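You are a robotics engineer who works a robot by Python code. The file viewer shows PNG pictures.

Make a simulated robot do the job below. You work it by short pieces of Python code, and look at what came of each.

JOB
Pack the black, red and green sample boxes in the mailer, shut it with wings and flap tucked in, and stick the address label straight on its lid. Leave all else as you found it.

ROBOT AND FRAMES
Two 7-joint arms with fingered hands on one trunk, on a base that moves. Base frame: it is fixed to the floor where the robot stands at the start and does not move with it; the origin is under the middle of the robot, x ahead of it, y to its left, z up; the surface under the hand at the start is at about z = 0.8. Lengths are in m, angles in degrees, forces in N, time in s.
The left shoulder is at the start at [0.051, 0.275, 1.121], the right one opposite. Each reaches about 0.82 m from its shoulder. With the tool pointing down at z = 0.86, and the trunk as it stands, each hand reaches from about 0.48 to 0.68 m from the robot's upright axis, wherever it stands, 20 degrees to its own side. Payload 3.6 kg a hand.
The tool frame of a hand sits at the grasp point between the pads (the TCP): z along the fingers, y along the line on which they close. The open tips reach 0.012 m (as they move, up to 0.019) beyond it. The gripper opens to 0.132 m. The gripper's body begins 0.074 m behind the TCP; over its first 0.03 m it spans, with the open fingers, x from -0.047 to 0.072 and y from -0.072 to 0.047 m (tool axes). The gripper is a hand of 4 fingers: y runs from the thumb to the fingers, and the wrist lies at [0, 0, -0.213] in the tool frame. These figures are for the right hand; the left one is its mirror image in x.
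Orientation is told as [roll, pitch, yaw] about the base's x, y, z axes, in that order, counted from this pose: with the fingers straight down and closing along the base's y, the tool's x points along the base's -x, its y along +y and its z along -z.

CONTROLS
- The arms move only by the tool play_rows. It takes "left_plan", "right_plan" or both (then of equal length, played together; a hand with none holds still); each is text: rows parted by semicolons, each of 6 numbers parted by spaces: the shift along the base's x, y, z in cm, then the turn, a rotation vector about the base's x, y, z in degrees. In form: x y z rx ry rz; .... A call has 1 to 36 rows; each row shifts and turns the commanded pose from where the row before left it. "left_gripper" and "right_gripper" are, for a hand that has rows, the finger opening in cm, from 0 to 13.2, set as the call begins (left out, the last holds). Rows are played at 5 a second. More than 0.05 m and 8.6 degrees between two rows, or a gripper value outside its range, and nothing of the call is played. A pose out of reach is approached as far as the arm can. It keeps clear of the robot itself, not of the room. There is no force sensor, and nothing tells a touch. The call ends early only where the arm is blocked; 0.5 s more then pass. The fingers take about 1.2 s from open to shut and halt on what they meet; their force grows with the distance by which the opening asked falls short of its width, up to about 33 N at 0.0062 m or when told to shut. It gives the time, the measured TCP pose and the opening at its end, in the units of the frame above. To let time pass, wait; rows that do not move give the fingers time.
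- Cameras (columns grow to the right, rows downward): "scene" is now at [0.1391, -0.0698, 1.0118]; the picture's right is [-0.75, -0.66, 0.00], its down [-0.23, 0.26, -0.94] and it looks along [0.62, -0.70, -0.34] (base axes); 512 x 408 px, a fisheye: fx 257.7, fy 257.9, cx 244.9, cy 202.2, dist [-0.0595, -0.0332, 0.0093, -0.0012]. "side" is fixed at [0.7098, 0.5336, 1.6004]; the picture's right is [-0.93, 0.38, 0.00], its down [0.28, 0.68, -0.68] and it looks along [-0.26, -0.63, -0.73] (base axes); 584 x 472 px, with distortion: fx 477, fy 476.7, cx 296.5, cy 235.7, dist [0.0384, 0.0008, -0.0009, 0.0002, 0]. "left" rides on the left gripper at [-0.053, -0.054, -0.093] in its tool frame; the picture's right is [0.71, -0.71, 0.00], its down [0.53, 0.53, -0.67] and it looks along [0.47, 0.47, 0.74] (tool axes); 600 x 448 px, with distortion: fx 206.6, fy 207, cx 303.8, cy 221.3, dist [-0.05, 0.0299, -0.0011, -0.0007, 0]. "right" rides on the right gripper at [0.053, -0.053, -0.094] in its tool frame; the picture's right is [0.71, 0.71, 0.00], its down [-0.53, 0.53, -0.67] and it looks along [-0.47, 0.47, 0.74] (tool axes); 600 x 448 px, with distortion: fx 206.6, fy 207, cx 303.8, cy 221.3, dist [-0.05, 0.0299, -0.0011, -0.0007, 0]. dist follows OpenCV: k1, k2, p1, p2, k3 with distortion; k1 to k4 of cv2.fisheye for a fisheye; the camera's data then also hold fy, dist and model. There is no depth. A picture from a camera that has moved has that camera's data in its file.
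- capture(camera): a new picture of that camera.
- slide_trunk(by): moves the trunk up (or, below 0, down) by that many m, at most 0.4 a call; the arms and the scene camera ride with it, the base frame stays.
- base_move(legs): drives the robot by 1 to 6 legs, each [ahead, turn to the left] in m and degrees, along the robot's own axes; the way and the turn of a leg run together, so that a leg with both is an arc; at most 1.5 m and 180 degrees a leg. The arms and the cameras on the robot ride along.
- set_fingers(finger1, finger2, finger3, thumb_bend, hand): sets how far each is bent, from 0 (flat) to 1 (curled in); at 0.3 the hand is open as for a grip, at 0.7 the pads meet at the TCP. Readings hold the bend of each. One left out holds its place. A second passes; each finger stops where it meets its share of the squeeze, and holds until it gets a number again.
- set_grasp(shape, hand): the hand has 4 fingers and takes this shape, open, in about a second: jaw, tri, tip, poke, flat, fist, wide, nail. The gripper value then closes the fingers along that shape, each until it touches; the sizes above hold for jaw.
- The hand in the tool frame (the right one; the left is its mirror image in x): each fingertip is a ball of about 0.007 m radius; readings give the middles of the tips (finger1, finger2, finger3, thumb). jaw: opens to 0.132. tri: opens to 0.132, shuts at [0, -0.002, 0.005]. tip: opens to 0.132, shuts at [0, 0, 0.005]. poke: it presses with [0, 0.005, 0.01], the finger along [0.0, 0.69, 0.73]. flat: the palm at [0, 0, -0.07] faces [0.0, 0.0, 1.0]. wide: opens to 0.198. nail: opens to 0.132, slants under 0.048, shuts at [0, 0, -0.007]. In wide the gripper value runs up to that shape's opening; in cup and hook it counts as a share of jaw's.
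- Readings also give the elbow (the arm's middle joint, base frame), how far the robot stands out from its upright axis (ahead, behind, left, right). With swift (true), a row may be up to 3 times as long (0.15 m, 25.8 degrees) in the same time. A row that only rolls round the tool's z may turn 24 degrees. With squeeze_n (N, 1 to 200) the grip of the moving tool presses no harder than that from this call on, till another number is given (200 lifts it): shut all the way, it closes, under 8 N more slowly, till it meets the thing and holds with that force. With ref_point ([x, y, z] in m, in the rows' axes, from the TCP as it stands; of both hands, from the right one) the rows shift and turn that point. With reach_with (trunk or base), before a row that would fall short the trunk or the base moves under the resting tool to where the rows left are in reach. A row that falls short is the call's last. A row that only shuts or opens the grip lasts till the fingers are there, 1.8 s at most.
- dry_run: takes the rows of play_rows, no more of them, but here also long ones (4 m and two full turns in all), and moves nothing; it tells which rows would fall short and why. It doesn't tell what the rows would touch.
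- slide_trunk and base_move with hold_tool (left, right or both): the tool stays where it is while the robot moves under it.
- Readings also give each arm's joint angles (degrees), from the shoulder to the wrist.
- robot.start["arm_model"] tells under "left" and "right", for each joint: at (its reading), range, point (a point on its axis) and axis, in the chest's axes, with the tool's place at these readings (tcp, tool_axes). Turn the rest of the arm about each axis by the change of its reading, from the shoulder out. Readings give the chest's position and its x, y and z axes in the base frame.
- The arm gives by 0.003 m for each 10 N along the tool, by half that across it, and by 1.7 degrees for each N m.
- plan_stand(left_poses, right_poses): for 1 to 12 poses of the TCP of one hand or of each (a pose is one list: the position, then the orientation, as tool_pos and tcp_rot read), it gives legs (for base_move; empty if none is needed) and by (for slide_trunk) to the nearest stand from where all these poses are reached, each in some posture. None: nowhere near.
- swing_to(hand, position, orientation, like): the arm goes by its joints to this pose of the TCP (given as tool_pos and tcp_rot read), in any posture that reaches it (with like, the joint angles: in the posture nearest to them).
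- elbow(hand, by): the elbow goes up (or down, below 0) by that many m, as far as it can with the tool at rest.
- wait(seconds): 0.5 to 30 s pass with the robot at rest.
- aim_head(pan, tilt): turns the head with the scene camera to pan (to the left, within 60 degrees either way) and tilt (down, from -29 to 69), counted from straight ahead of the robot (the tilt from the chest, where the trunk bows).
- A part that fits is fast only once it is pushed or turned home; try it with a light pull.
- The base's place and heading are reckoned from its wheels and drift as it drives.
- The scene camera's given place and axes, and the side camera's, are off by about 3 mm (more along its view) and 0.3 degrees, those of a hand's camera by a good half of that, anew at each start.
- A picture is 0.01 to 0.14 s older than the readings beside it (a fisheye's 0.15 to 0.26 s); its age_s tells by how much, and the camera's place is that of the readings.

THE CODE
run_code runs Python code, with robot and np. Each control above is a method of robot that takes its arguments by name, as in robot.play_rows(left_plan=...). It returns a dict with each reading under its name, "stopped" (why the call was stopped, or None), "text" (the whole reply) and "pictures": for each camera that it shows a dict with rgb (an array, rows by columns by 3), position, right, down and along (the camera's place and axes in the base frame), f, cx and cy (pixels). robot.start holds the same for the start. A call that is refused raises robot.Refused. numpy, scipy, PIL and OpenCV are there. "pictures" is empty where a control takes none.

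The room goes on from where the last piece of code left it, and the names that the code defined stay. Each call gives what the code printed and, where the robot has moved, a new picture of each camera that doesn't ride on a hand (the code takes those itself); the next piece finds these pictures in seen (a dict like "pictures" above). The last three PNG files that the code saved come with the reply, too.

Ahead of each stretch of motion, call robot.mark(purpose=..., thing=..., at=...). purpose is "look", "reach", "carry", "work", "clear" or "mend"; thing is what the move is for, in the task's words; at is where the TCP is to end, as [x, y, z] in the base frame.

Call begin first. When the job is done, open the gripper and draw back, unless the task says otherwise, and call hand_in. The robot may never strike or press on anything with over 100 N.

Request:
begin()

```text
The code runs in /workdir/runs/start0.
clock: 0.0
left_tool_pos: [0.4149, -0.0655, 1.0049]
left_tcp_rot: [0.0, 0.2, 0.0]
left_finger_gap: 0.1318
left_shape: jaw
left_bend: [0.3, 0.3, 0.3, 0.3]
left_fingertips: [[-0.0728, 0.0001, 0.0043], [0.0, 0.0721, 0.005], [0.0733, 0.0005, 0.0045], [0.0002, -0.0726, 0.0051]]
left_joint angles: [102.7, 14.6, -64.5, 76.5, -83.4, 99.4, -6.1]
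left_elbow: [0.3553, 0.2146, 1.1712]
right_tool_pos: [0.2845, -0.3731, 1.0158]
right_tcp_rot: [0.0, 0.0, 0.0]
right_finger_gap: 0.1317
right_shape: jaw
right_bend: [0.3, 0.3, 0.3, 0.3]
right_fingertips: [[0.0722, -0.0006, 0.0049], [0.0002, 0.0726, 0.0053], [-0.0717, 0.0001, 0.0052], [-0.0003, -0.0727, 0.005]]
right_joint angles: [34.2, 101.3, -6.6, 134.0, -64.5, 98.0, 142.3]
right_elbow: [0.0861, -0.5832, 1.1773]
trunk travel left (down, up): [-0.375, 0.301]
robot x, y, heading: [-0.0003, -0.001, 0.4]
stands out: [0.494, 0.261, 0.347, 0.653]
chest position: [0.0113, -0.0006, 1.098]
chest axes: [[0.9987, 0.0001, -0.0501], [-0.0001, 1.0, 0.0001], [0.0501, -0.0001, 0.9987]]
head pan, tilt: [-48.5, 20.1]
at 0 s; pictures: scene, side
```

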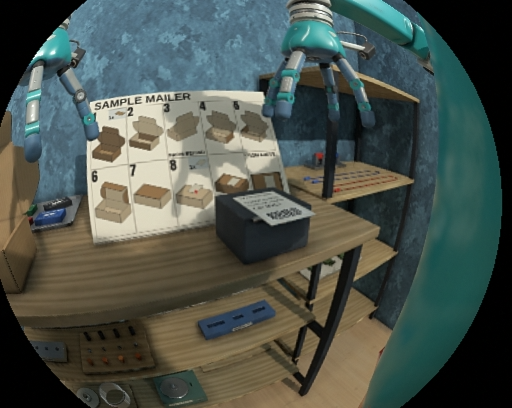

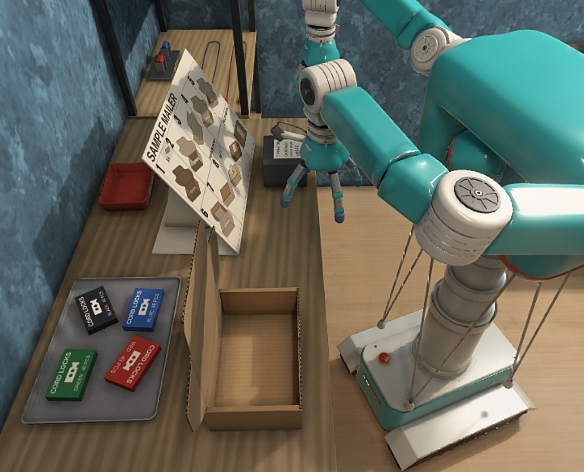

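```python
import numpy as np, cv2
from PIL import Image
print(robot.start.keys())
print({k:(v if k not in('pictures',) else list(v.keys())) for k,v in robot.start.items() if k not in ('text',)})
P={}
for c in ['scene','side','left','right']:
    r=robot.capture(camera=c)
    P[c]=r['pictures'][c]
    print(c,{k:v for k,v in P[c].items() if k!='rgb'})
def save(img,name,s=2,box=None):
    im=Image.fromarray(np.asarray(img).astype(np.uint8))
    if box: im=im.crop(box)
    im=im.resize((int(im.width*s),int(im.height*s)),Image.LANCZOS); im.save(name)
save(P['side']['rgb'],'side.png',2.5)
save(P['left']['rgb'],'left.png',2)
save(P['right']['rgb'],'right.png',2)
save(P['scene']['rgb'],'scene.png',4,(70,70,330,270))
```

```text
dict_keys(['stopped', 'text', 'clock', 'left_tool_pos', 'left_tcp_rot', 'left_finger_gap', 'left_shape', 'left_bend', 'left_fingertips', 'left_joint angles', 'left_elbow', 'right_tool_pos', 'right_tcp_rot', 'right_finger_gap', 'right_shape', 'right_bend', 'right_fingertips', 'right_joint angles', 'right_elbow', 'trunk travel left (down, up)', 'robot x, y, heading', 'stands out', 'chest position', 'chest axes', 'head pan, tilt', 'pictures', 'arm_model'])
{'stopped': None, 'clock': 0.0, 'left_tool_pos': [0.4149, -0.0655, 1.0049], 'left_tcp_rot': [0.0, 0.2, 0.0], 'left_finger_gap': 0.1318, 'left_shape': 'jaw', 'left_bend': [0.3, 0.3, 0.3, 0.3], 'left_fingertips': [[-0.0728, 0.0001, 0.0043], [0.0, 0.0721, 0.005], [0.0733, 0.0005, 0.0045], [0.0002, -0.0726, 0.0051]], 'left_joint angles': [102.7, 14.6, -64.5, 76.5, -83.4, 99.4, -6.1], 'left_elbow': [0.3553, 0.2146, 1.1712], 'right_tool_pos': [0.2845, -0.3731, 1.0158], 'right_tcp_rot': [0.0, 0.0, 0.0], 'right_finger_gap': 0.1317, 'right_shape': 'jaw', 'right_bend': [0.3, 0.3, 0.3, 0.3], 'right_fingertips': [[0.0722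, -0.0006, 0.0049], [0.0002, 0.0726, 0.0053], [-0.0717, 0.0001, 0.0052], [-0.0003, -0.0727, 0.005]], 'right_joint angles': [34.2, 101.3, -6.6, 134.0, -64.5, 98.0, 142.3], 'right_elbow': [0.0861, -0.5832, 1.1773], 'trunk travel left (down, up)': [-0.375, 0.301], 'robot x, y, heading': [-0.0003, -0.001, 0.4], 'stands out': [0.494, 0.261, 0.347, 0.653], 'chest position': [0.0113, -0.0006, 1.098], 'chest axes': [[0.9987, 0.0001, -0.0501], [-0.0001, 1.0, 0.0001], [0.0501, -0.0001, 0.9987]], 'head pan, tilt': [-48.5, 20.1], 'pictures': ['scene', 'right', 'left', 'side'], 'arm_model': {'left': {'at': [102.69, 14.57, -64.55, 76.53, -83.4, 99.37, -6.06], 'range': [[-66.0, 170.0], [-23.0, 147.0], [-147.0, 147.0], [2.0, 144.0], [-164.0, 164.0], [-115.0, 115.0], [-172.0, 172.0]], 'point': [[0.0191, 0.2146, 0.0015], [0.0387, 0.2754, 0.0249], [0.1299, 0.2653, 0.0433], [0.3387, 0.2129, 0.09], [0.3761, 0.1261, 0.1102], [0.3949, -0.0661, 0.143], [0.3977, -0.0661, 0.0881]], 'axis': [[0.0002, -0.9554, -0.2955], [-0.2205, -0.2882, 0.9318], [-0.9744, 0.1085, -0.197], [0.18, -0.1486, -0.9724], [-0.0959, 0.9812, -0.1677], [0.9932, 0.1056, 0.0496], [-0.0498, -0.0002, 0.9988]], 'slides': [False, False, False, False, False, False, False], 'tcp': [0.4055, -0.066, -0.0696], 'tool_axes': [[-0.9988, 0.0, -0.0498], [0.0, 1.0, 0.0002], [0.0498, 0.0002, -0.9988]]}, 'right': {'at': [34.23, 101.31, -6.64, 133.98, -64.55, 97.98, 142.34], 'range': [[-66.0, 170.0], [-23.0, 147.0], [-147.0, 147.0], [2.0, 144.0], [-164.0, 164.0], [-115.0, 115.0], [-172.0, 172.0]], 'point': [[0.0191, -0.2145, 0.0015], [0.0304, -0.2815, 0.0048], [0.0358, -0.3728, 0.0248], [0.0741, -0.5815, 0.0842], [0.1483, -0.5267, 0.1131], [0.2653, -0.3731, 0.1462], [0.268, -0.3732, 0.0912]], 'axis': [[-0.0002, -0.9553, 0.2956], [-0.8263, -0.1663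, -0.5381], [0.0574, -0.9753, 0.2132], [-0.461, 0.1635, 0.8722], [0.5974, 0.784, 0.1687], [-0.7907, 0.611, -0.0397], [0.05, -0.0002, -0.9988]], 'slides': [False, False, False, False, False, False, False], 'tcp': [0.2759, -0.3732, -0.0665], 'tool_axes': [[-0.9988, 0.0, -0.05], [0.0, 1.0, -0.0002], [0.05, -0.0002, -0.9988]]}}}
scene {'position': array([ 0.1391, -0.0698,  1.0118]), 'right': array([-7.494e-01, -6.621e-01,  5.000e-04]), 'down': array([-0.2277,  0.257 , -0.9392]), 'along': array([ 0.6217, -0.704 , -0.3434]), 'f': 257.7, 'cx': 244.9, 'cy': 202.2, 'fy': 257.9, 'dist': array([-0.0595, -0.0332,  0.0093, -0.0012]), 'model': 'fisheye', 'age_s': 0.19}
side {'position': array([0.7098, 0.5336, 1.6004]), 'right': array([-0.9252,  0.3794,  0.    ]), 'down': array([ 0.2775,  0.6767, -0.682 ]), 'along': array([-0.2587, -0.631 , -0.7314]), 'f': 477.0, 'cx': 296.5, 'cy': 235.7, 'fy': 476.7, 'dist': array([ 0.0384,  0.0008, -0.0009,  0.0002,  0.    ]), 'model': 'radial', 'age_s': 0.043}
left {'position': array([ 0.4675, -0.119 ,  1.0994]), 'right': array([-0.7065, -0.7077, -0.0017]), 'down': array([-0.5273,  0.5248,  0.6683]), 'along': array([-0.472 ,  0.4731, -0.7439]), 'f': 206.6, 'cx': 303.8, 'cy': 221.3, 'fy': 207.0, 'dist': array([-0.05  ,  0.0299, -0.0011, -0.0007,  0.    ]), 'model': 'radial', 'age_s': 0.055}
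right {'position': array([ 0.2317, -0.4272,  1.11  ]), 'right': array([-7.063e-01,  7.079e-01,  6.000e-04]), 'down': array([0.5273, 0.5256, 0.6676]), 'along': array([ 0.4724,  0.4718, -0.7445]), 'f': 206.6, 'cx': 303.8, 'cy': 221.3, 'fy': 207.0, 'dist': array([-0.05  ,  0.0299, -0.0011, -0.0007,  0.    ]), 'model': 'radial', 'age_s': 0.043}
at 0 s; pictures: left.png, right.png, scene.png
```

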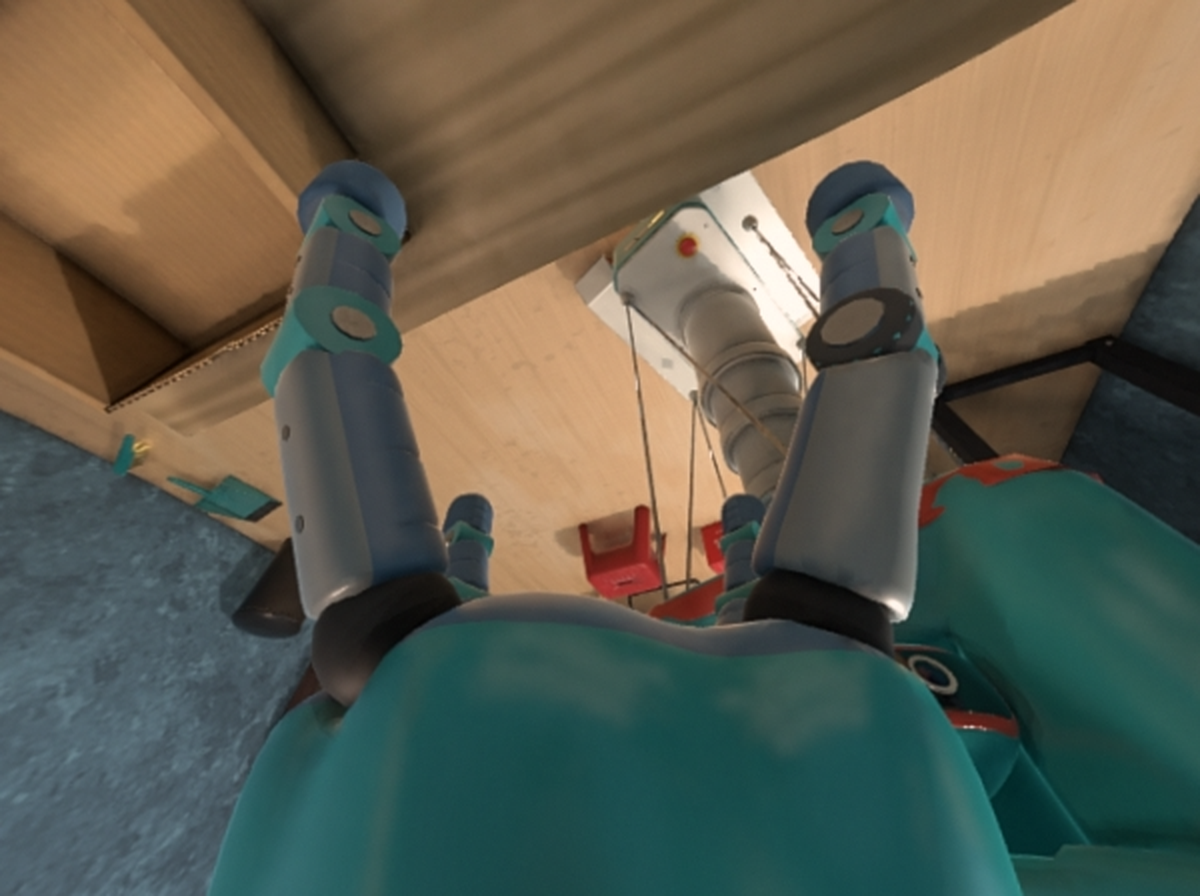

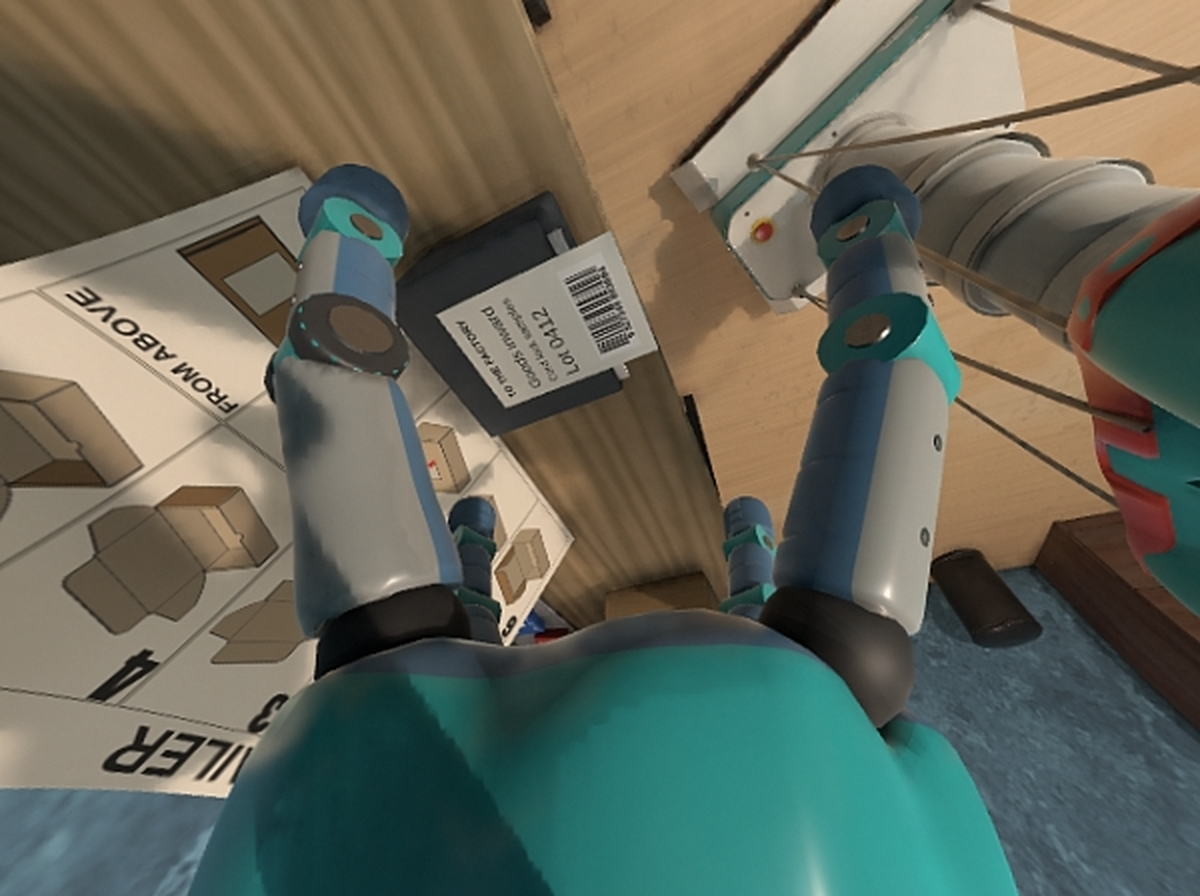

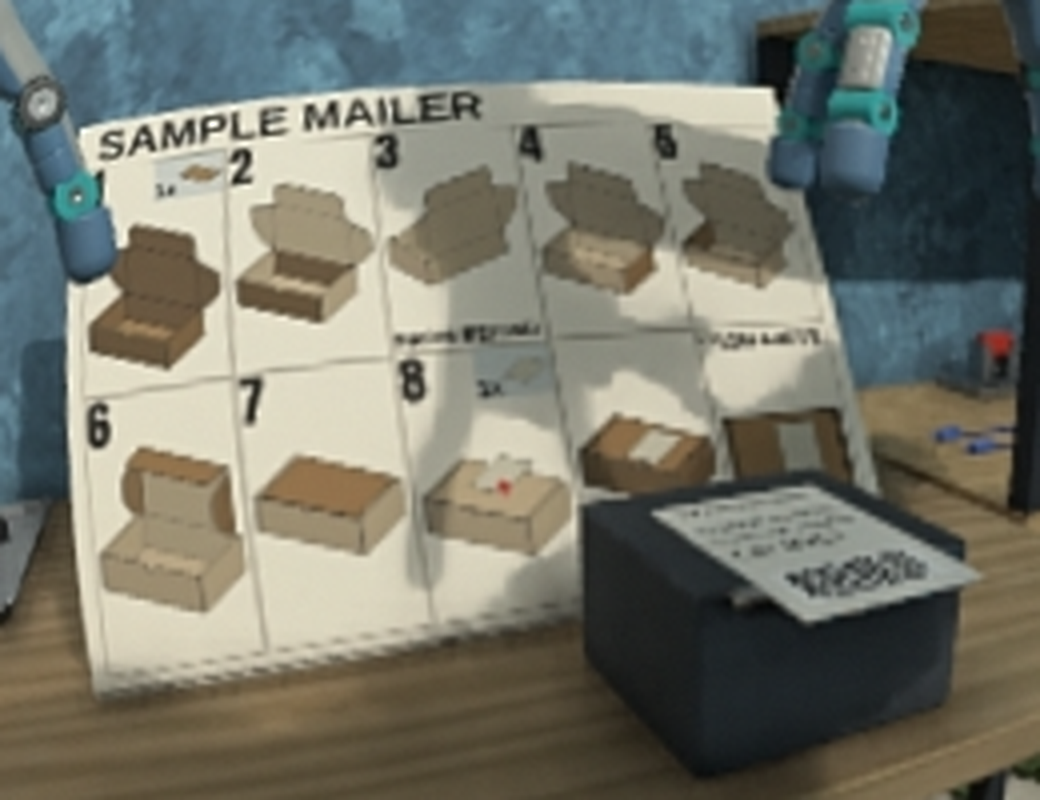

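```python
save(P['side']['rgb'],'side1.png',4.5,(0,210,340,472))
save(P['side']['rgb'],'side2.png',5,(120,30,340,270))
save(P['right']['rgb'],'right.png',4,(0,60,360,400))
```

```text
at 0 s; pictures: side1.png, side2.png, right.png
```

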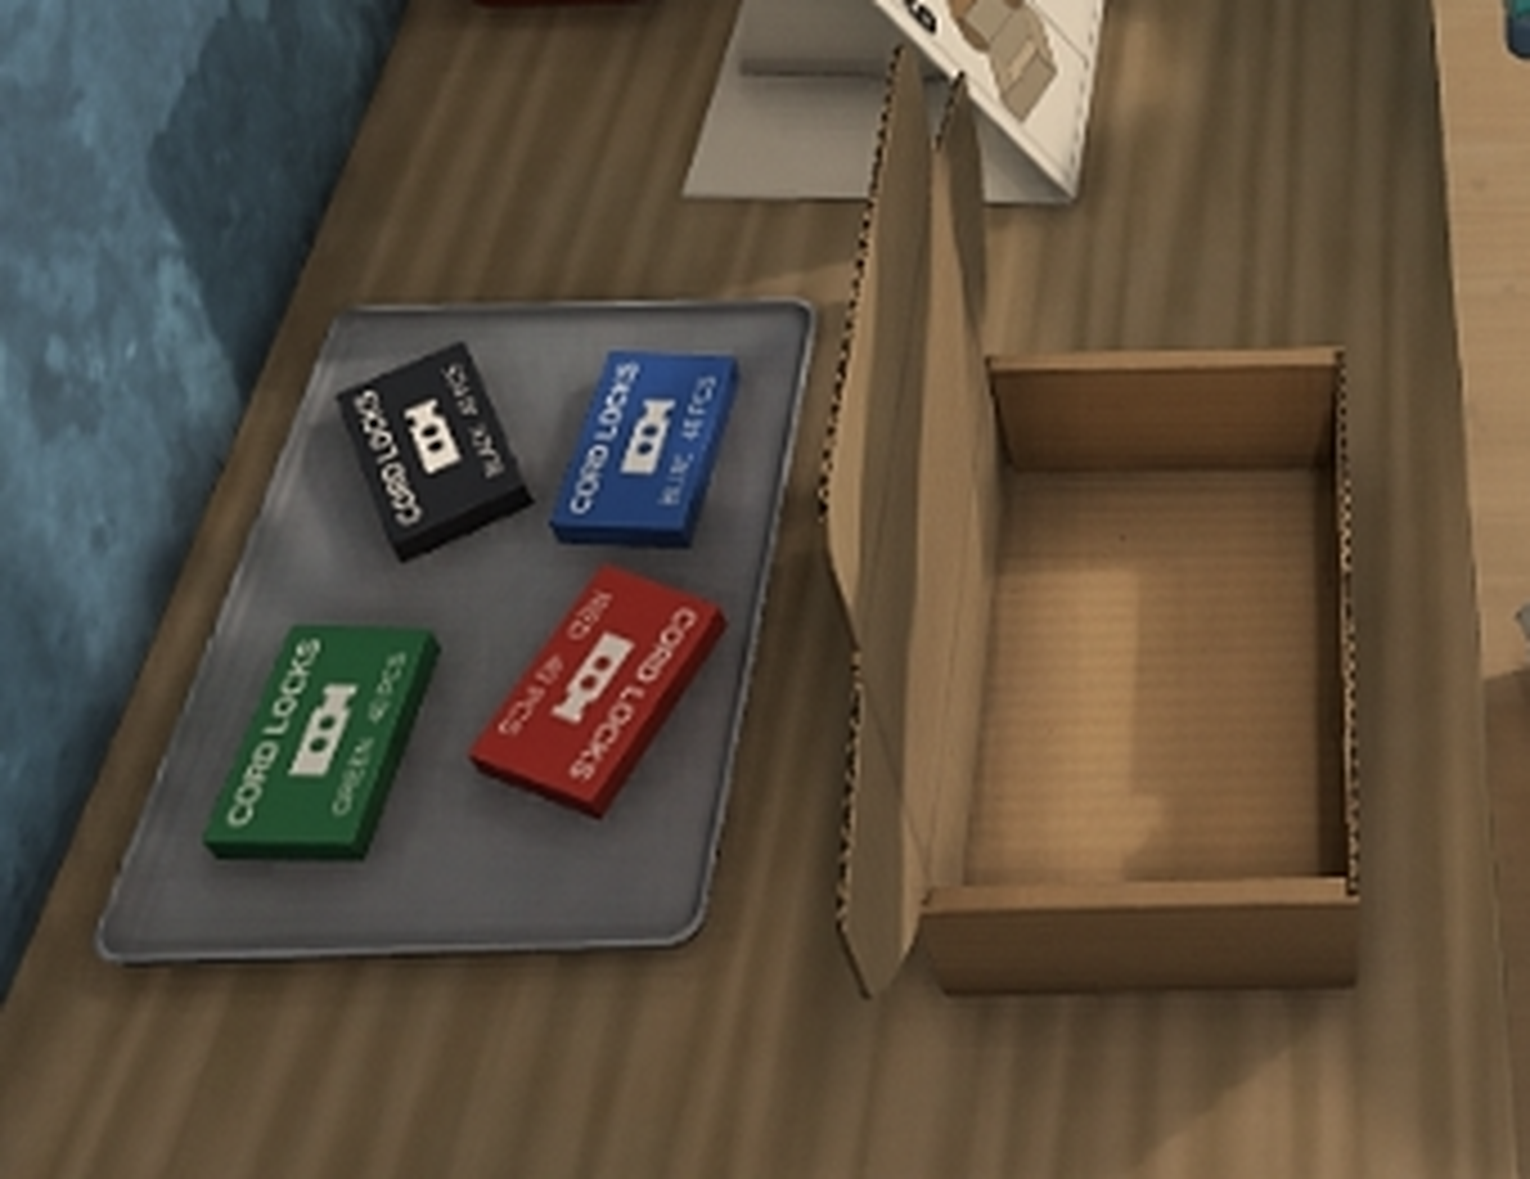

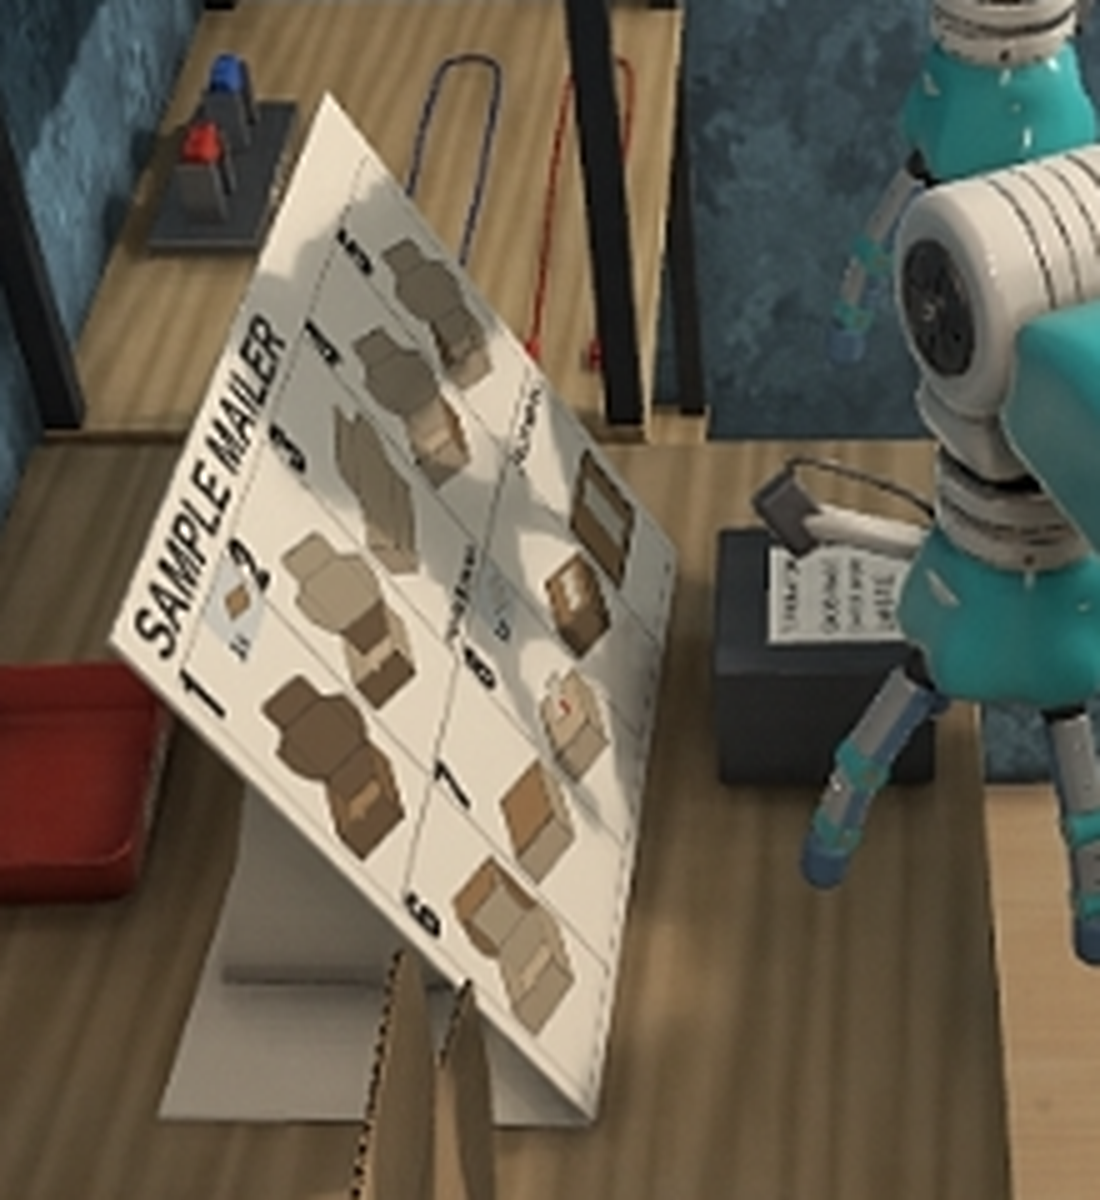

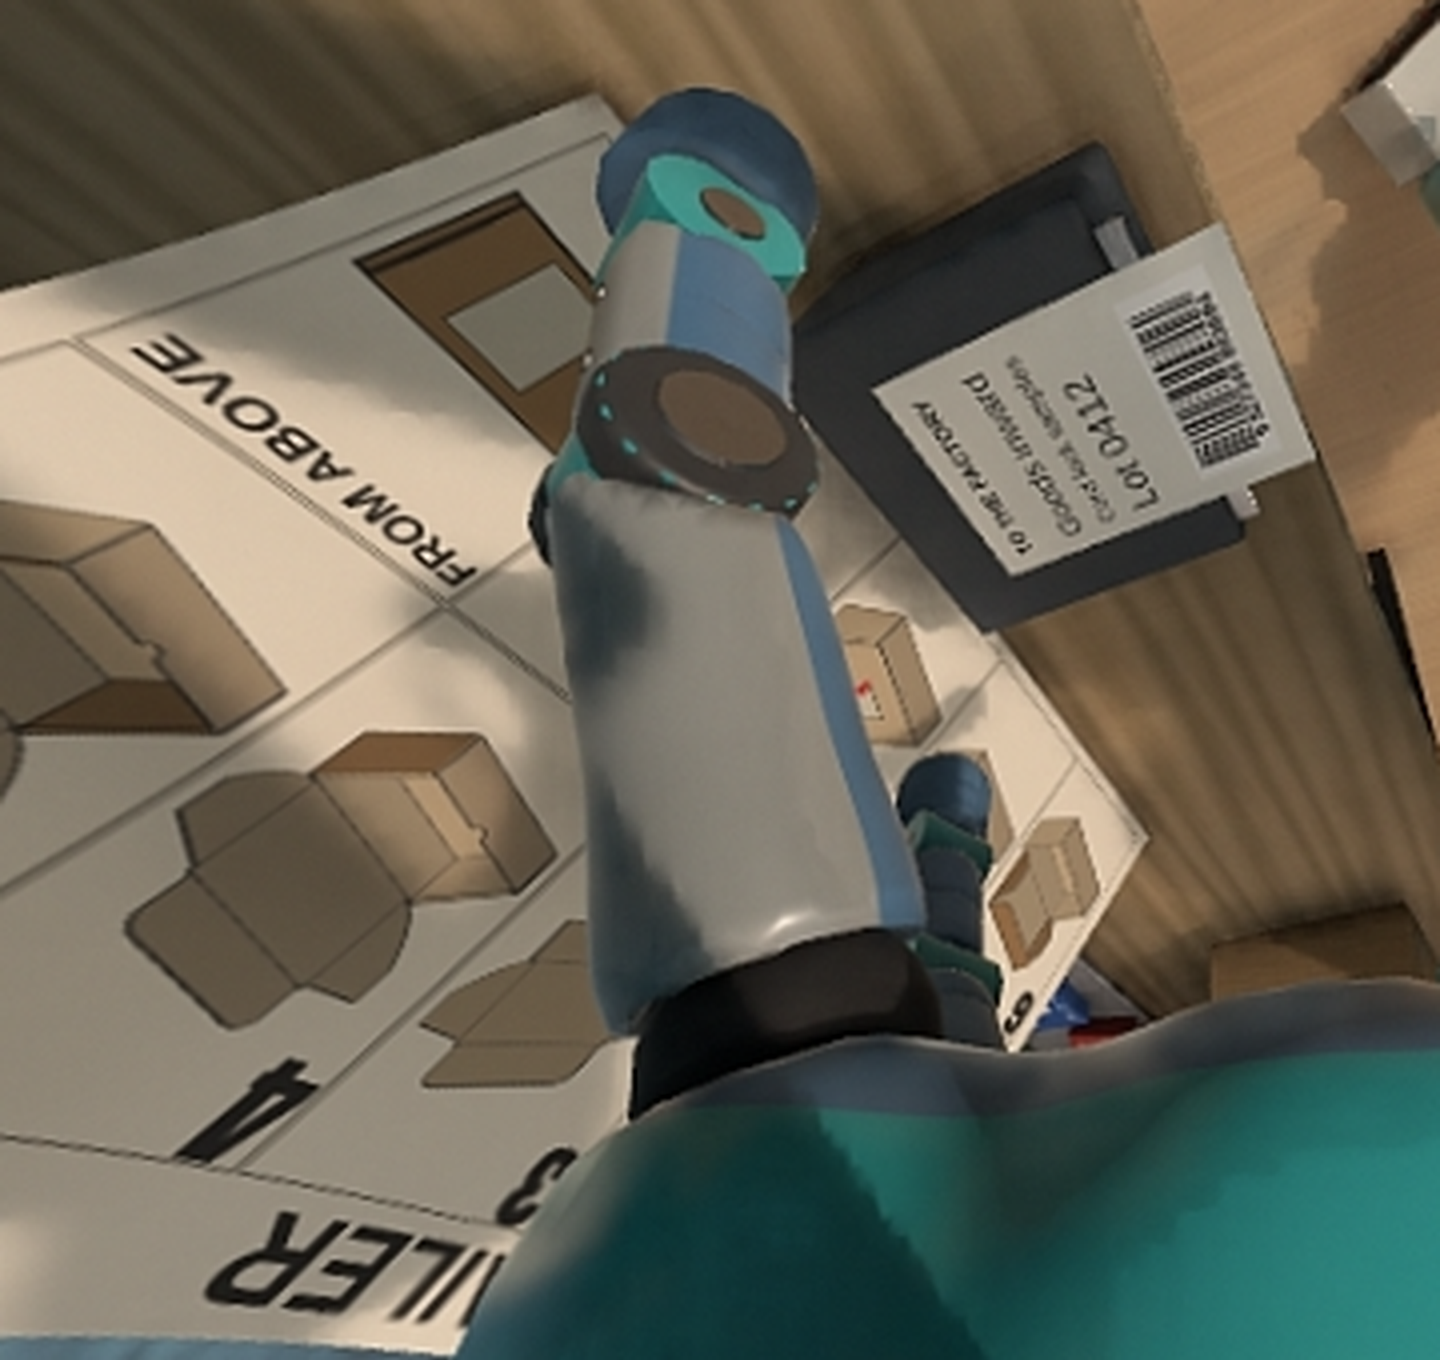

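```python
from scipy.spatial.transform import Rotation as Rot
def Kof(c): return np.array([[c['f'],0,c['cx']],[0,c.get('fy',c['f']),c['cy']],[0,0,1.]])
def Rof(c): return np.array([c['right'],c['down'],c['along']],float)
def ray(c,uv):
    p=np.array(uv,float).reshape(-1,1,2)
    if c.get('model')=='fisheye': n=cv2.fisheye.undistortPoints(p,Kof(c),np.array(c['dist'],float).reshape(4,1))
    else: n=cv2.undistortPointsIter(p,Kof(c),np.array(c['dist'],float),None,None,(cv2.TERM_CRITERIA_COUNT|cv2.TERM_CRITERIA_EPS,100,1e-9))
    n=n.reshape(-1,2); d=np.c_[n,np.ones(len(n))]@Rof(c); d/=np.linalg.norm(d,axis=1)[:,None]
    return d[0] if np.ndim(uv)==1 else d
def proj(c,X):
    X=np.atleast_2d(np.array(X,float)); q=(X-np.array(c['position']))@Rof(c).T
    if c.get('model')=='fisheye':
        r=np.hypot(q[:,0],q[:,1]); th=np.arctan2(r,q[:,2]); k=c['dist']
        td=th*(1+k[0]*th**2+k[1]*th**4+k[2]*th**6+k[3]*th**8); s=td/np.maximum(r,1e-9)
        uv=np.c_[c['f']*q[:,0]*s+c['cx'],c['fy']*q[:,1]*s+c['cy']]
    else:
        uv,_=cv2.projectPoints(q,np.zeros(3),np.zeros(3),Kof(c),np.array(c['dist'],float)); uv=uv.reshape(-1,2)
    return uv
def onz(c,uv,z):
    d=ray(c,uv); o=np.array(c['position']); 
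    return o+d*(z-o[2])/d[2]
def tri(*obs):
    A=np.zeros((3,3));b=np.zeros(3);L=[]
    for c,uv in obs:
        d=ray(c,uv);o=np.array(c['position']);M=np.eye(3)-np.outer(d,d);A+=M;b+=M@o;L.append((o,M))
    X=np.linalg.solve(A,b); return X,[round(float(np.linalg.norm(M@(X-o)))*1000,1) for o,M in L]
np.set_printoptions(precision=4,suppress=True,linewidth=160)
S0=dict(P)
s=P['side']
def z1(u,v): return ((u+.5)/4.5-.5,(v+.5)/4.5-.5+210)
for n,uv,z in [('floor back far',z1(1008,468),.803),('floor front far',z1(1318,468),.803),('outer bottom near back',z1(942,993),.8),('outer bottom near front',z1(1357,985),.8),
  ('tray',z1(100,960),.81),('tray',z1(700,940),.81),('tray',z1(815,303),.81),('tray',z1(335,310),.81),
  ('green',z1(322,735),.82),('red',z1(597,680),.82),('black',z1(432,440),.82),('blue',z1(645,440),.82),('table edge',z1(1432,0),.8),('table edge',z1(1515,1000),.8)]:
    print(n,onz(s,uv,z))
robot.mark(purpose='look',thing='mailer',at=[0.415,-0.065,1.005])
r=robot.aim_head(pan=12,tilt=22)
print(r['text'])
```

```text
floor back far [ 0.6414 -0.0137  0.803 ]
floor front far [0.5153 0.0382 0.803 ]
outer bottom near back [0.7277 0.1956 0.8   ]
outer bottom near front [0.5856 0.2511 0.8   ]
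tray [1.0056 0.0695 0.81  ]
tray [0.8046 0.1468 0.81  ]
tray [ 0.6991 -0.1309  0.81  ]
tray [ 0.9034 -0.2107  0.81  ]
green [0.9229 0.0149 0.82  ]
red [0.8215 0.032  0.82  ]
black [ 0.8687 -0.1112  0.82  ]
blue [ 0.7842 -0.0761  0.82  ]
table edge [ 0.3463 -0.2172  0.8   ]
table edge [0.5341 0.278  0.8   ]
clock: 1.7
left_tool_pos: [0.4133, -0.0658, 1.0058]
left_tcp_rot: [0.0, 0.2, 0.0]
left_finger_gap: 0.1318
left_shape: jaw
left_bend: [0.3, 0.3, 0.3, 0.3]
left_fingertips: [[-0.0728, 0.0001, 0.0043], [0.0, 0.0721, 0.005], [0.0733, 0.0005, 0.0045], [0.0002, -0.0726, 0.0051]]
left_joint angles: [102.6, 14.5, -64.6, 76.5, -83.4, 99.3, -6.1]
left_elbow: [0.3527, 0.214, 1.1685]
right_tool_pos: [0.2836, -0.3734, 1.015]
right_tcp_rot: [0.0, 0.1, 0.0]
right_finger_gap: 0.1317
right_shape: jaw
right_bend: [0.3, 0.3, 0.3, 0.3]
right_fingertips: [[0.0722, -0.0006, 0.0049], [0.0002, 0.0726, 0.0053], [-0.0717, 0.0001, 0.0052], [-0.0003, -0.0727, 0.005]]
right_joint angles: [34.2, 101.3, -6.7, 134.0, -64.6, 97.9, 142.3]
right_elbow: [0.0878, -0.5808, 1.1771]
trunk travel left (down, up): [-0.375, 0.301]
robot x, y, heading: [-0.0003, -0.001, 0.4]
stands out: [0.494, 0.261, 0.347, 0.653]
chest position: [0.0113, -0.0007, 1.098]
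chest axes: [[0.9987, 0.0001, -0.0501], [-0.0001, 1.0, 0.0001], [0.0501, -0.0001, 0.9987]]
head pan, tilt: [12.0, 22.0]
at 2 s; pictures: scene, side
```

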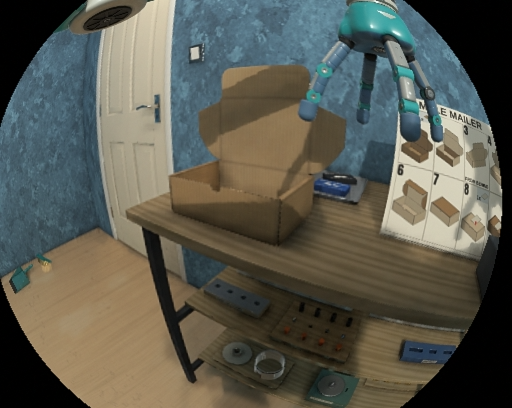

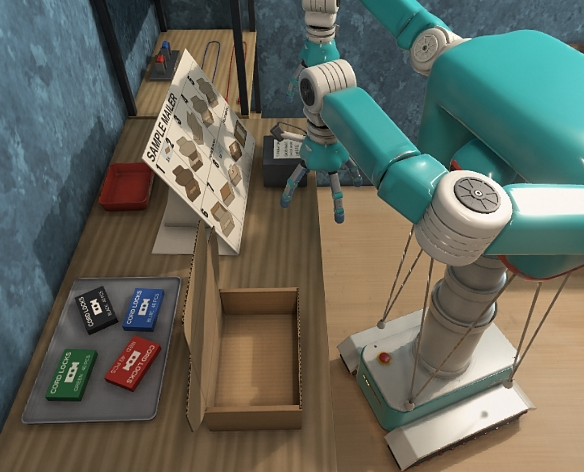

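```python
S1={c:robot.capture(camera=c)['pictures'][c] for c in ['scene','side','left','right']}
def grid(c,name,box,s,step=10,pts=None,polys=None,lines=True):
    im=Image.fromarray(np.asarray(c['rgb']).astype(np.uint8)).crop(box)
    im=np.array(im.resize((int(im.width*s),int(im.height*s)),Image.BICUBIC)).copy()
    f=lambda u,v:(int(round((u-box[0]+.5)*s-.5)),int(round((v-box[1]+.5)*s-.5)))
    if step:
        for u in range((box[0]//step+1)*step,box[2],step):
            x=f(u,0)[0]; cv2.line(im,(x,0),(x,8),(255,255,0),1); cv2.putText(im,str(u),(x-12,20),0,.38,(255,255,0),1)
        for v in range((box[1]//step+1)*step,box[3],step):
            y=f(0,v)[1]; cv2.line(im,(0,y),(8,y),(255,255,0),1); cv2.putText(im,str(v),(10,y+4),0,.38,(255,255,0),1)
        if lines:
          for u in range((box[0]//step+1)*step,box[2],step):
            for v in range((box[1]//step+1)*step,box[3],step):
                cv2.circle(im,f(u,v),1,(255,255,0),-1)
    if pts is not None:
        for q in proj(c,pts): cv2.drawMarker(im,f(*q),(255,0,255),cv2.MARKER_CROSS,9,1)
    if polys is not None:
        for pl in polys:
            pl=np.array(pl); dense=np.vstack([np.linspace(a,b,8) for a,b in zip(pl[:-1],pl[1:])])
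            q=np.array([f(*x) for x in proj(c,dense)],np.int32); cv2.polylines(im,[q],False,(0,255,255),1,cv2.LINE_AA)
    Image.fromarray(im).save(name)
grid(S1['scene'],'a.png',(160,55,370,255),6)
grid(S1['side'],'b.png',(170,210,320,445),6)
grid(S1['left'],'c.png',(0,0,220,240),5)
```

```text
at 2 s; pictures: a.png, b.png, c.png
```

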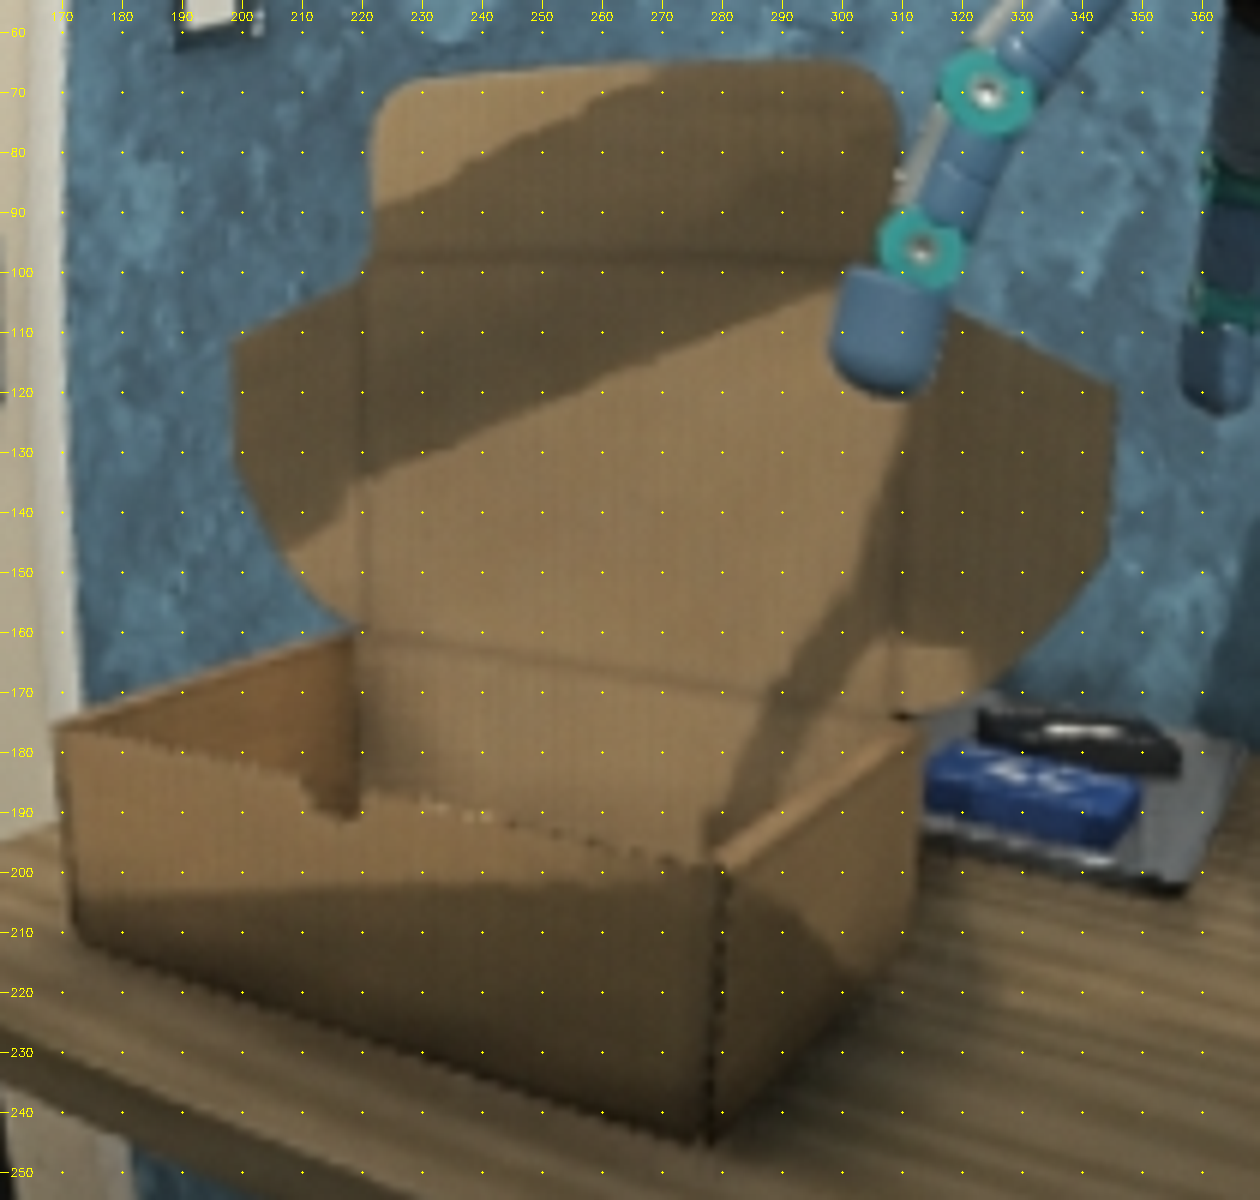

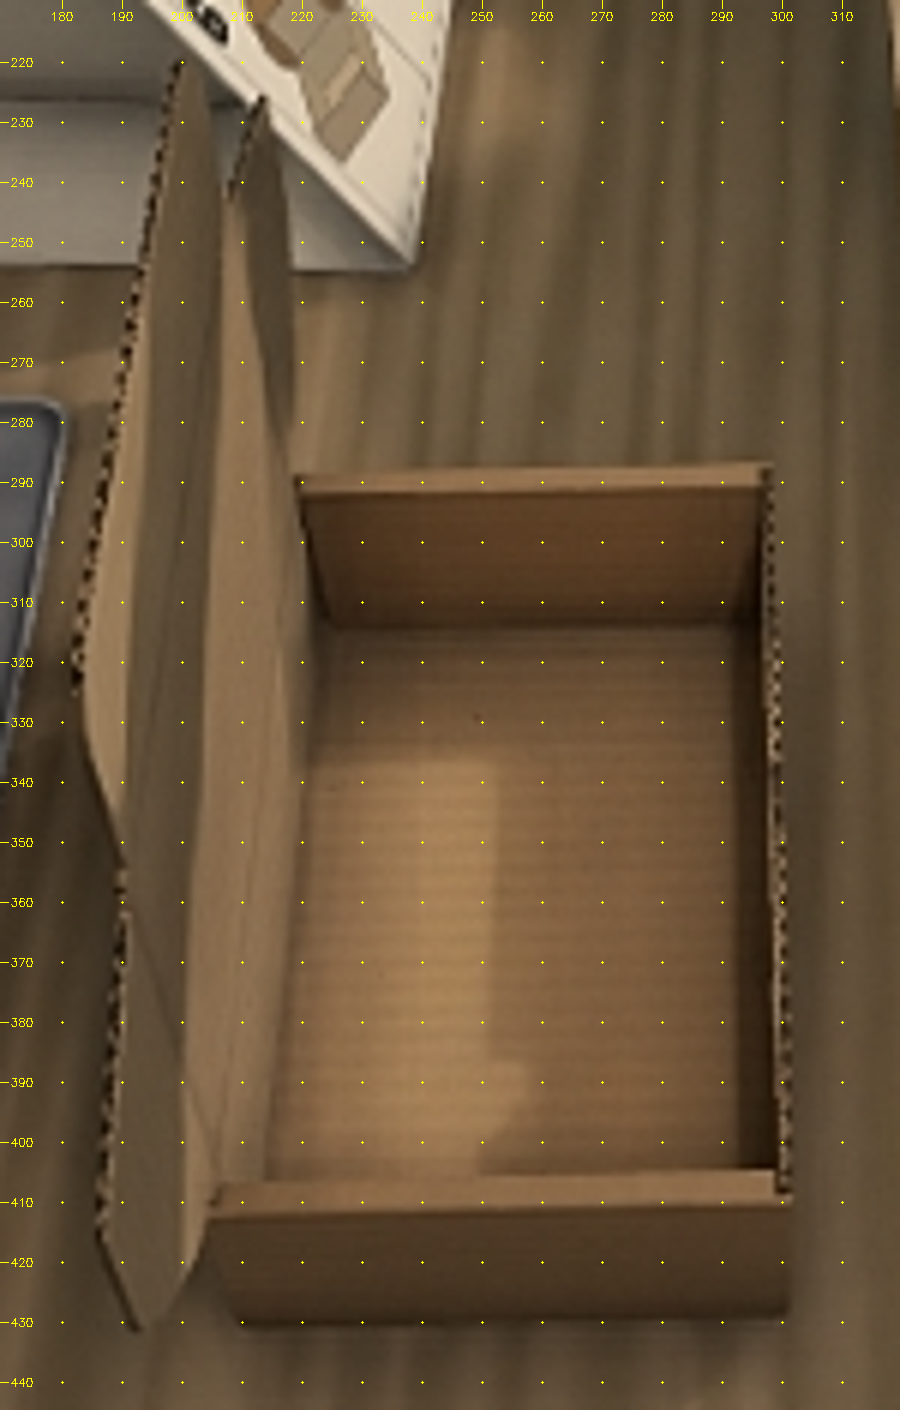

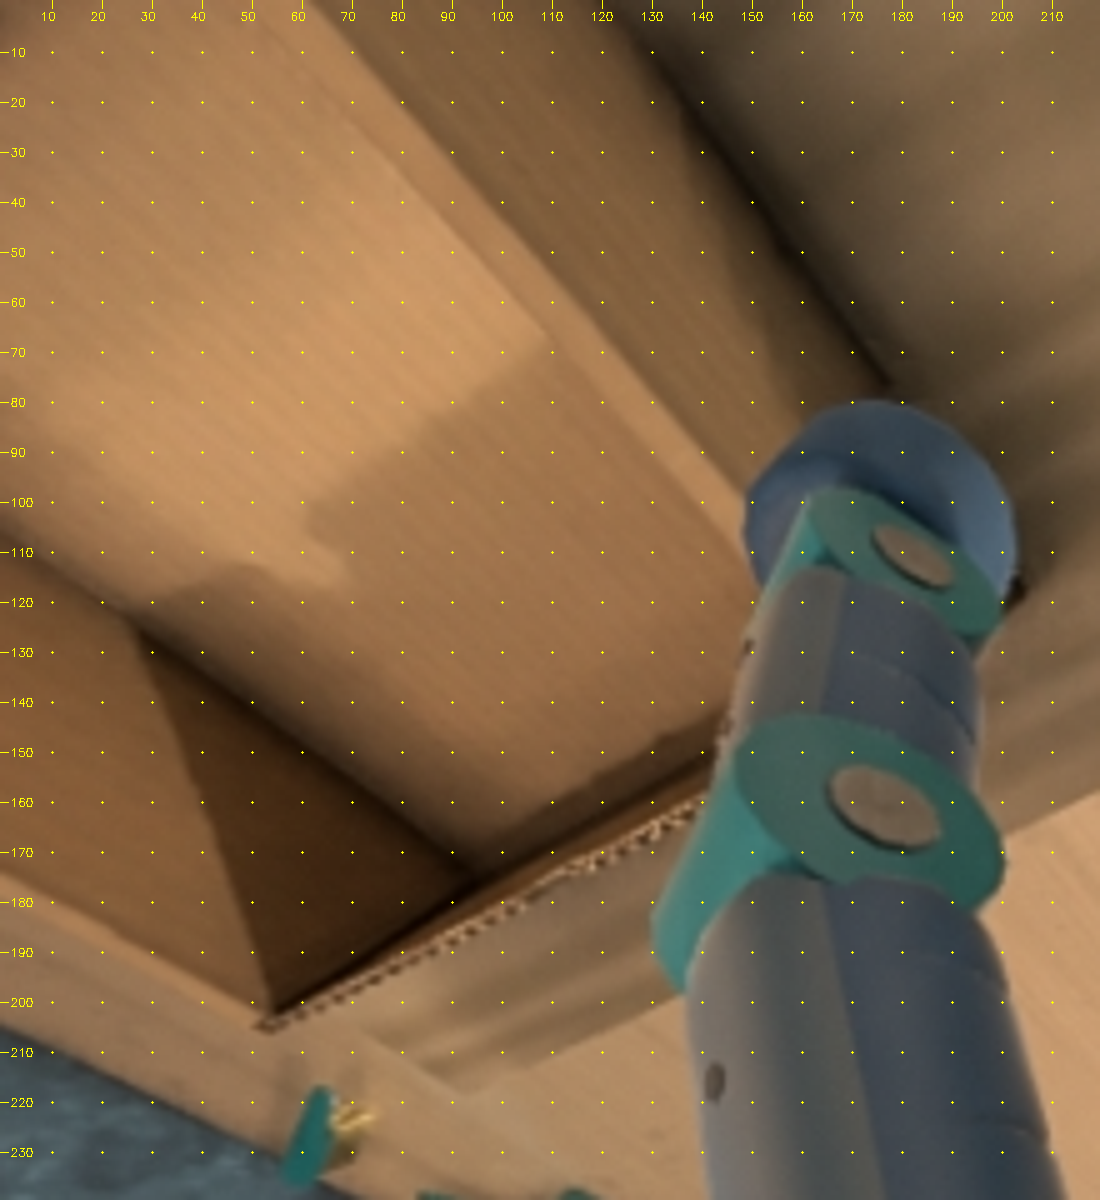

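```python
sc,sd,lf=S1['scene'],S1['side'],S1['left']
pts={'FLt':[(sc,(168.5,175)),(sd,(302,410)),(lf,(50,205))],
'FRt':[(sc,(281.5,199.5)),(sd,(298.5,286.5))],
'BRt':[(sc,(313.5,175.5)),(sd,(219,289))],
'BLt':[(sc,(217,158.5)),(sd,(204.5,412.5))],
'FLb':[(sc,(172,211)),(sd,(301.5,429.5))],
'FRb':[(sc,(278,245.5)),(lf,(205,117))],
'RW':[(sc,(345.5,119)),(sd,(213.5,226))],
'LW':[(sc,(198,112)),(sd,(186,415))],
'LW2':[(sc,(199,133)),(sd,(192.5,431))],
'lidL':[(sc,(220.5,100)),(sd,(190.5,354))],
'flapL':[(sc,(229,68)),(sd,(182.5,324))],
'flapR':[(sc,(300,65)),(sd,(199.5,220))],
'notch':[(sc,(216.5,191.5)),(sd,(299,347))],
}
T={}
for k,v in pts.items():
    T[k],e=tri(*v); print(k,T[k],e)
for a,b in [('FLt','FRt'),('BLt','BRt'),('FLt','BLt'),('FRt','BRt')]:
    d=T[a]-T[b]; print(a,b,np.linalg.norm(d),np.degrees(np.arctan2(d[1],d[0])))
```

```text
FLt [0.5881 0.2534 0.8759] [5.9, 2.8, 6.9]
FRt [0.501  0.0368 0.8805] [1.9, 1.9]
BRt [ 0.6405 -0.0142  0.88  ] [2.1, 2.1]
BLt [0.7248 0.203  0.8825] [1.0, 1.0]
FLb [0.5856 0.2561 0.8051] [1.7, 1.7]
FRb [0.5072 0.0357 0.7983] [4.5, 4.5]
RW [ 0.6226 -0.0649  0.9936] [1.8, 1.8]
LW [0.7439 0.2517 0.9938] [4.2, 4.2]
LW2 [0.744  0.2512 0.9416] [3.4, 3.4]
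lidL [0.7181 0.1867 1.0211] [4.9, 4.9]
flapL [0.7181 0.1748 1.0909] [3.6, 3.6]
flapR [0.6533 0.0159 1.0924] [3.9, 3.9]
notch [0.5459 0.1466 0.8677] [0.8, 0.8]
FLt FRt 0.2334919061844305 68.10215124929024
BLt BRt 0.23295685691770252 68.78363388940359
FLt BLt 0.14590836547048838 159.75191702908577
FRt BRt 0.1485438891176162 159.92127886535621
at 2 s; pictures: none, as the robot has not moved
```

```python
grid(S1['side'],'a.png',(30,270,180,410),8)
grid(S0['scene'],'b.png',(200,175,330,275),9)
grid(S1['right'],'c.png',(185,85,345,230),7)
th=np.radians(-20.7); U=np.array([np.cos(th),np.sin(th),0]); V=np.array([-np.sin(th),np.cos(th),0]); Z=np.array([0,0,1.])
uvz=lambda X: np.array([np.dot(X,U),np.dot(X,V),X[2]])
xyz=lambda u,v,z: u*U+v*V+z*Z
for k in T: print(k,uvz(T[k]))
s0=S0['scene']
for n,o in {'cardTL':[(s0,(89.5,102)),(sd,(141.5,157.5))],'cardTR':[(s0,(263,91.5)),(sd,(185.5,48))],'cardBL':[(s0,(93.5,242.5)),(sd,(238.5,254))]}.items():
    X,e=tri(*o); print(n,X,uvz(X),e)
for n,uv,z in [('fender',(338,347),.1),('fender',(387,437),.12),('fender',(410,470),.08),('fender',(537,405),.08),('body',(357,372),.3),('body',(400,412),.3)]:
    print(n,onz(sd,uv,z))
for nm,p in [('green',[0.9229,0.0149,0.812]),('red',[0.8215,0.032,0.812]),('black',[0.8687,-0.1112,0.812])]:
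    for h in ['left','right']:
        r=robot.plan_stand(**{h+'_poses':[p+[0,0,-20]]}); print(nm,h,{k:v for k,v in r.items() if k in('legs','by')}, r['text'][:300])
```

```text
FLt [0.4605 0.4449 0.8759]
FRt [0.4556 0.2115 0.8805]
BRt [0.6042 0.2131 0.88  ]
BLt [0.6063 0.4461 0.8825]
FLb [0.4573 0.4466 0.8051]
FRb [0.4618 0.2126 0.7983]
RW [0.6054 0.1594 0.9936]
LW [0.6069 0.4984 0.9938]
LW2 [0.6072 0.4979 0.9416]
lidL [0.6057 0.4285 1.0211]
flapL [0.6099 0.4173 1.0909]
flapR [0.6055 0.2458 1.0924]
notch [0.4589 0.3301 0.8677]
cardTL [ 0.7059 -0.206   1.0681] [0.7331 0.0569 1.0681] [1.2, 1.2]
cardTR [ 0.5353 -0.5875  1.0683] [ 0.7084 -0.3603  1.0683] [1.3, 1.3]
cardBL [ 0.5683 -0.1455  0.8101] [0.5831 0.0648 0.8101] [0.1, 0.1]
fender [ 0.2475 -0.2085  0.1   ]
fender [0.2492 0.1323 0.12  ]
fender [0.2216 0.2299 0.08  ]
fender [-0.2637  0.2123  0.08  ]
body [ 0.2933 -0.0144  0.3   ]
body [0.2383 0.1358 0.3   ]
green left {'legs': [[0.0, 33.7], [0.2704, 0.0], [0.0, -93.7]], 'by': -0.1} legs: [[0.0, 33.7], [0.2704, 0.0], [0.0, -93.7]]
by: -0.1
green right {'legs': [[0.225, 0.0], [0.0, 60.0]], 'by': 0.0} legs: [[0.225, 0.0], [0.0, 60.0]]
by: 0.0
red left {'legs': [[0.225, 0.0], [0.0, -30.0]], 'by': 0.0} legs: [[0.225, 0.0], [0.0, -30.0]]
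by: 0.0
red right {'legs': [[0.0, 45.0], [0.4243, 0.0], [0.0, -45.0]], 'by': 0.0} legs: [[0.0, 45.0], [0.4243, 0.0], [0.0, -45.0]]
by: 0.0
black left {'legs': [[0.0, -26.6], [0.1677, 0.0], [0.0, -33.4]], 'by': 0.0} legs: [[0.0, -26.6], [0.1677, 0.0], [0.0, -33.4]]
by: 0.0
black right {'legs': [[0.0, 33.7], [0.2704, 0.0], [0.0, -3.7]], 'by': 0.0} legs: [[0.0, 33.7], [0.2704, 0.0], [0.0, -3.7]]
by: 0.0
at 2 s; pictures: scene, side, a.png, b.png, c.png
```

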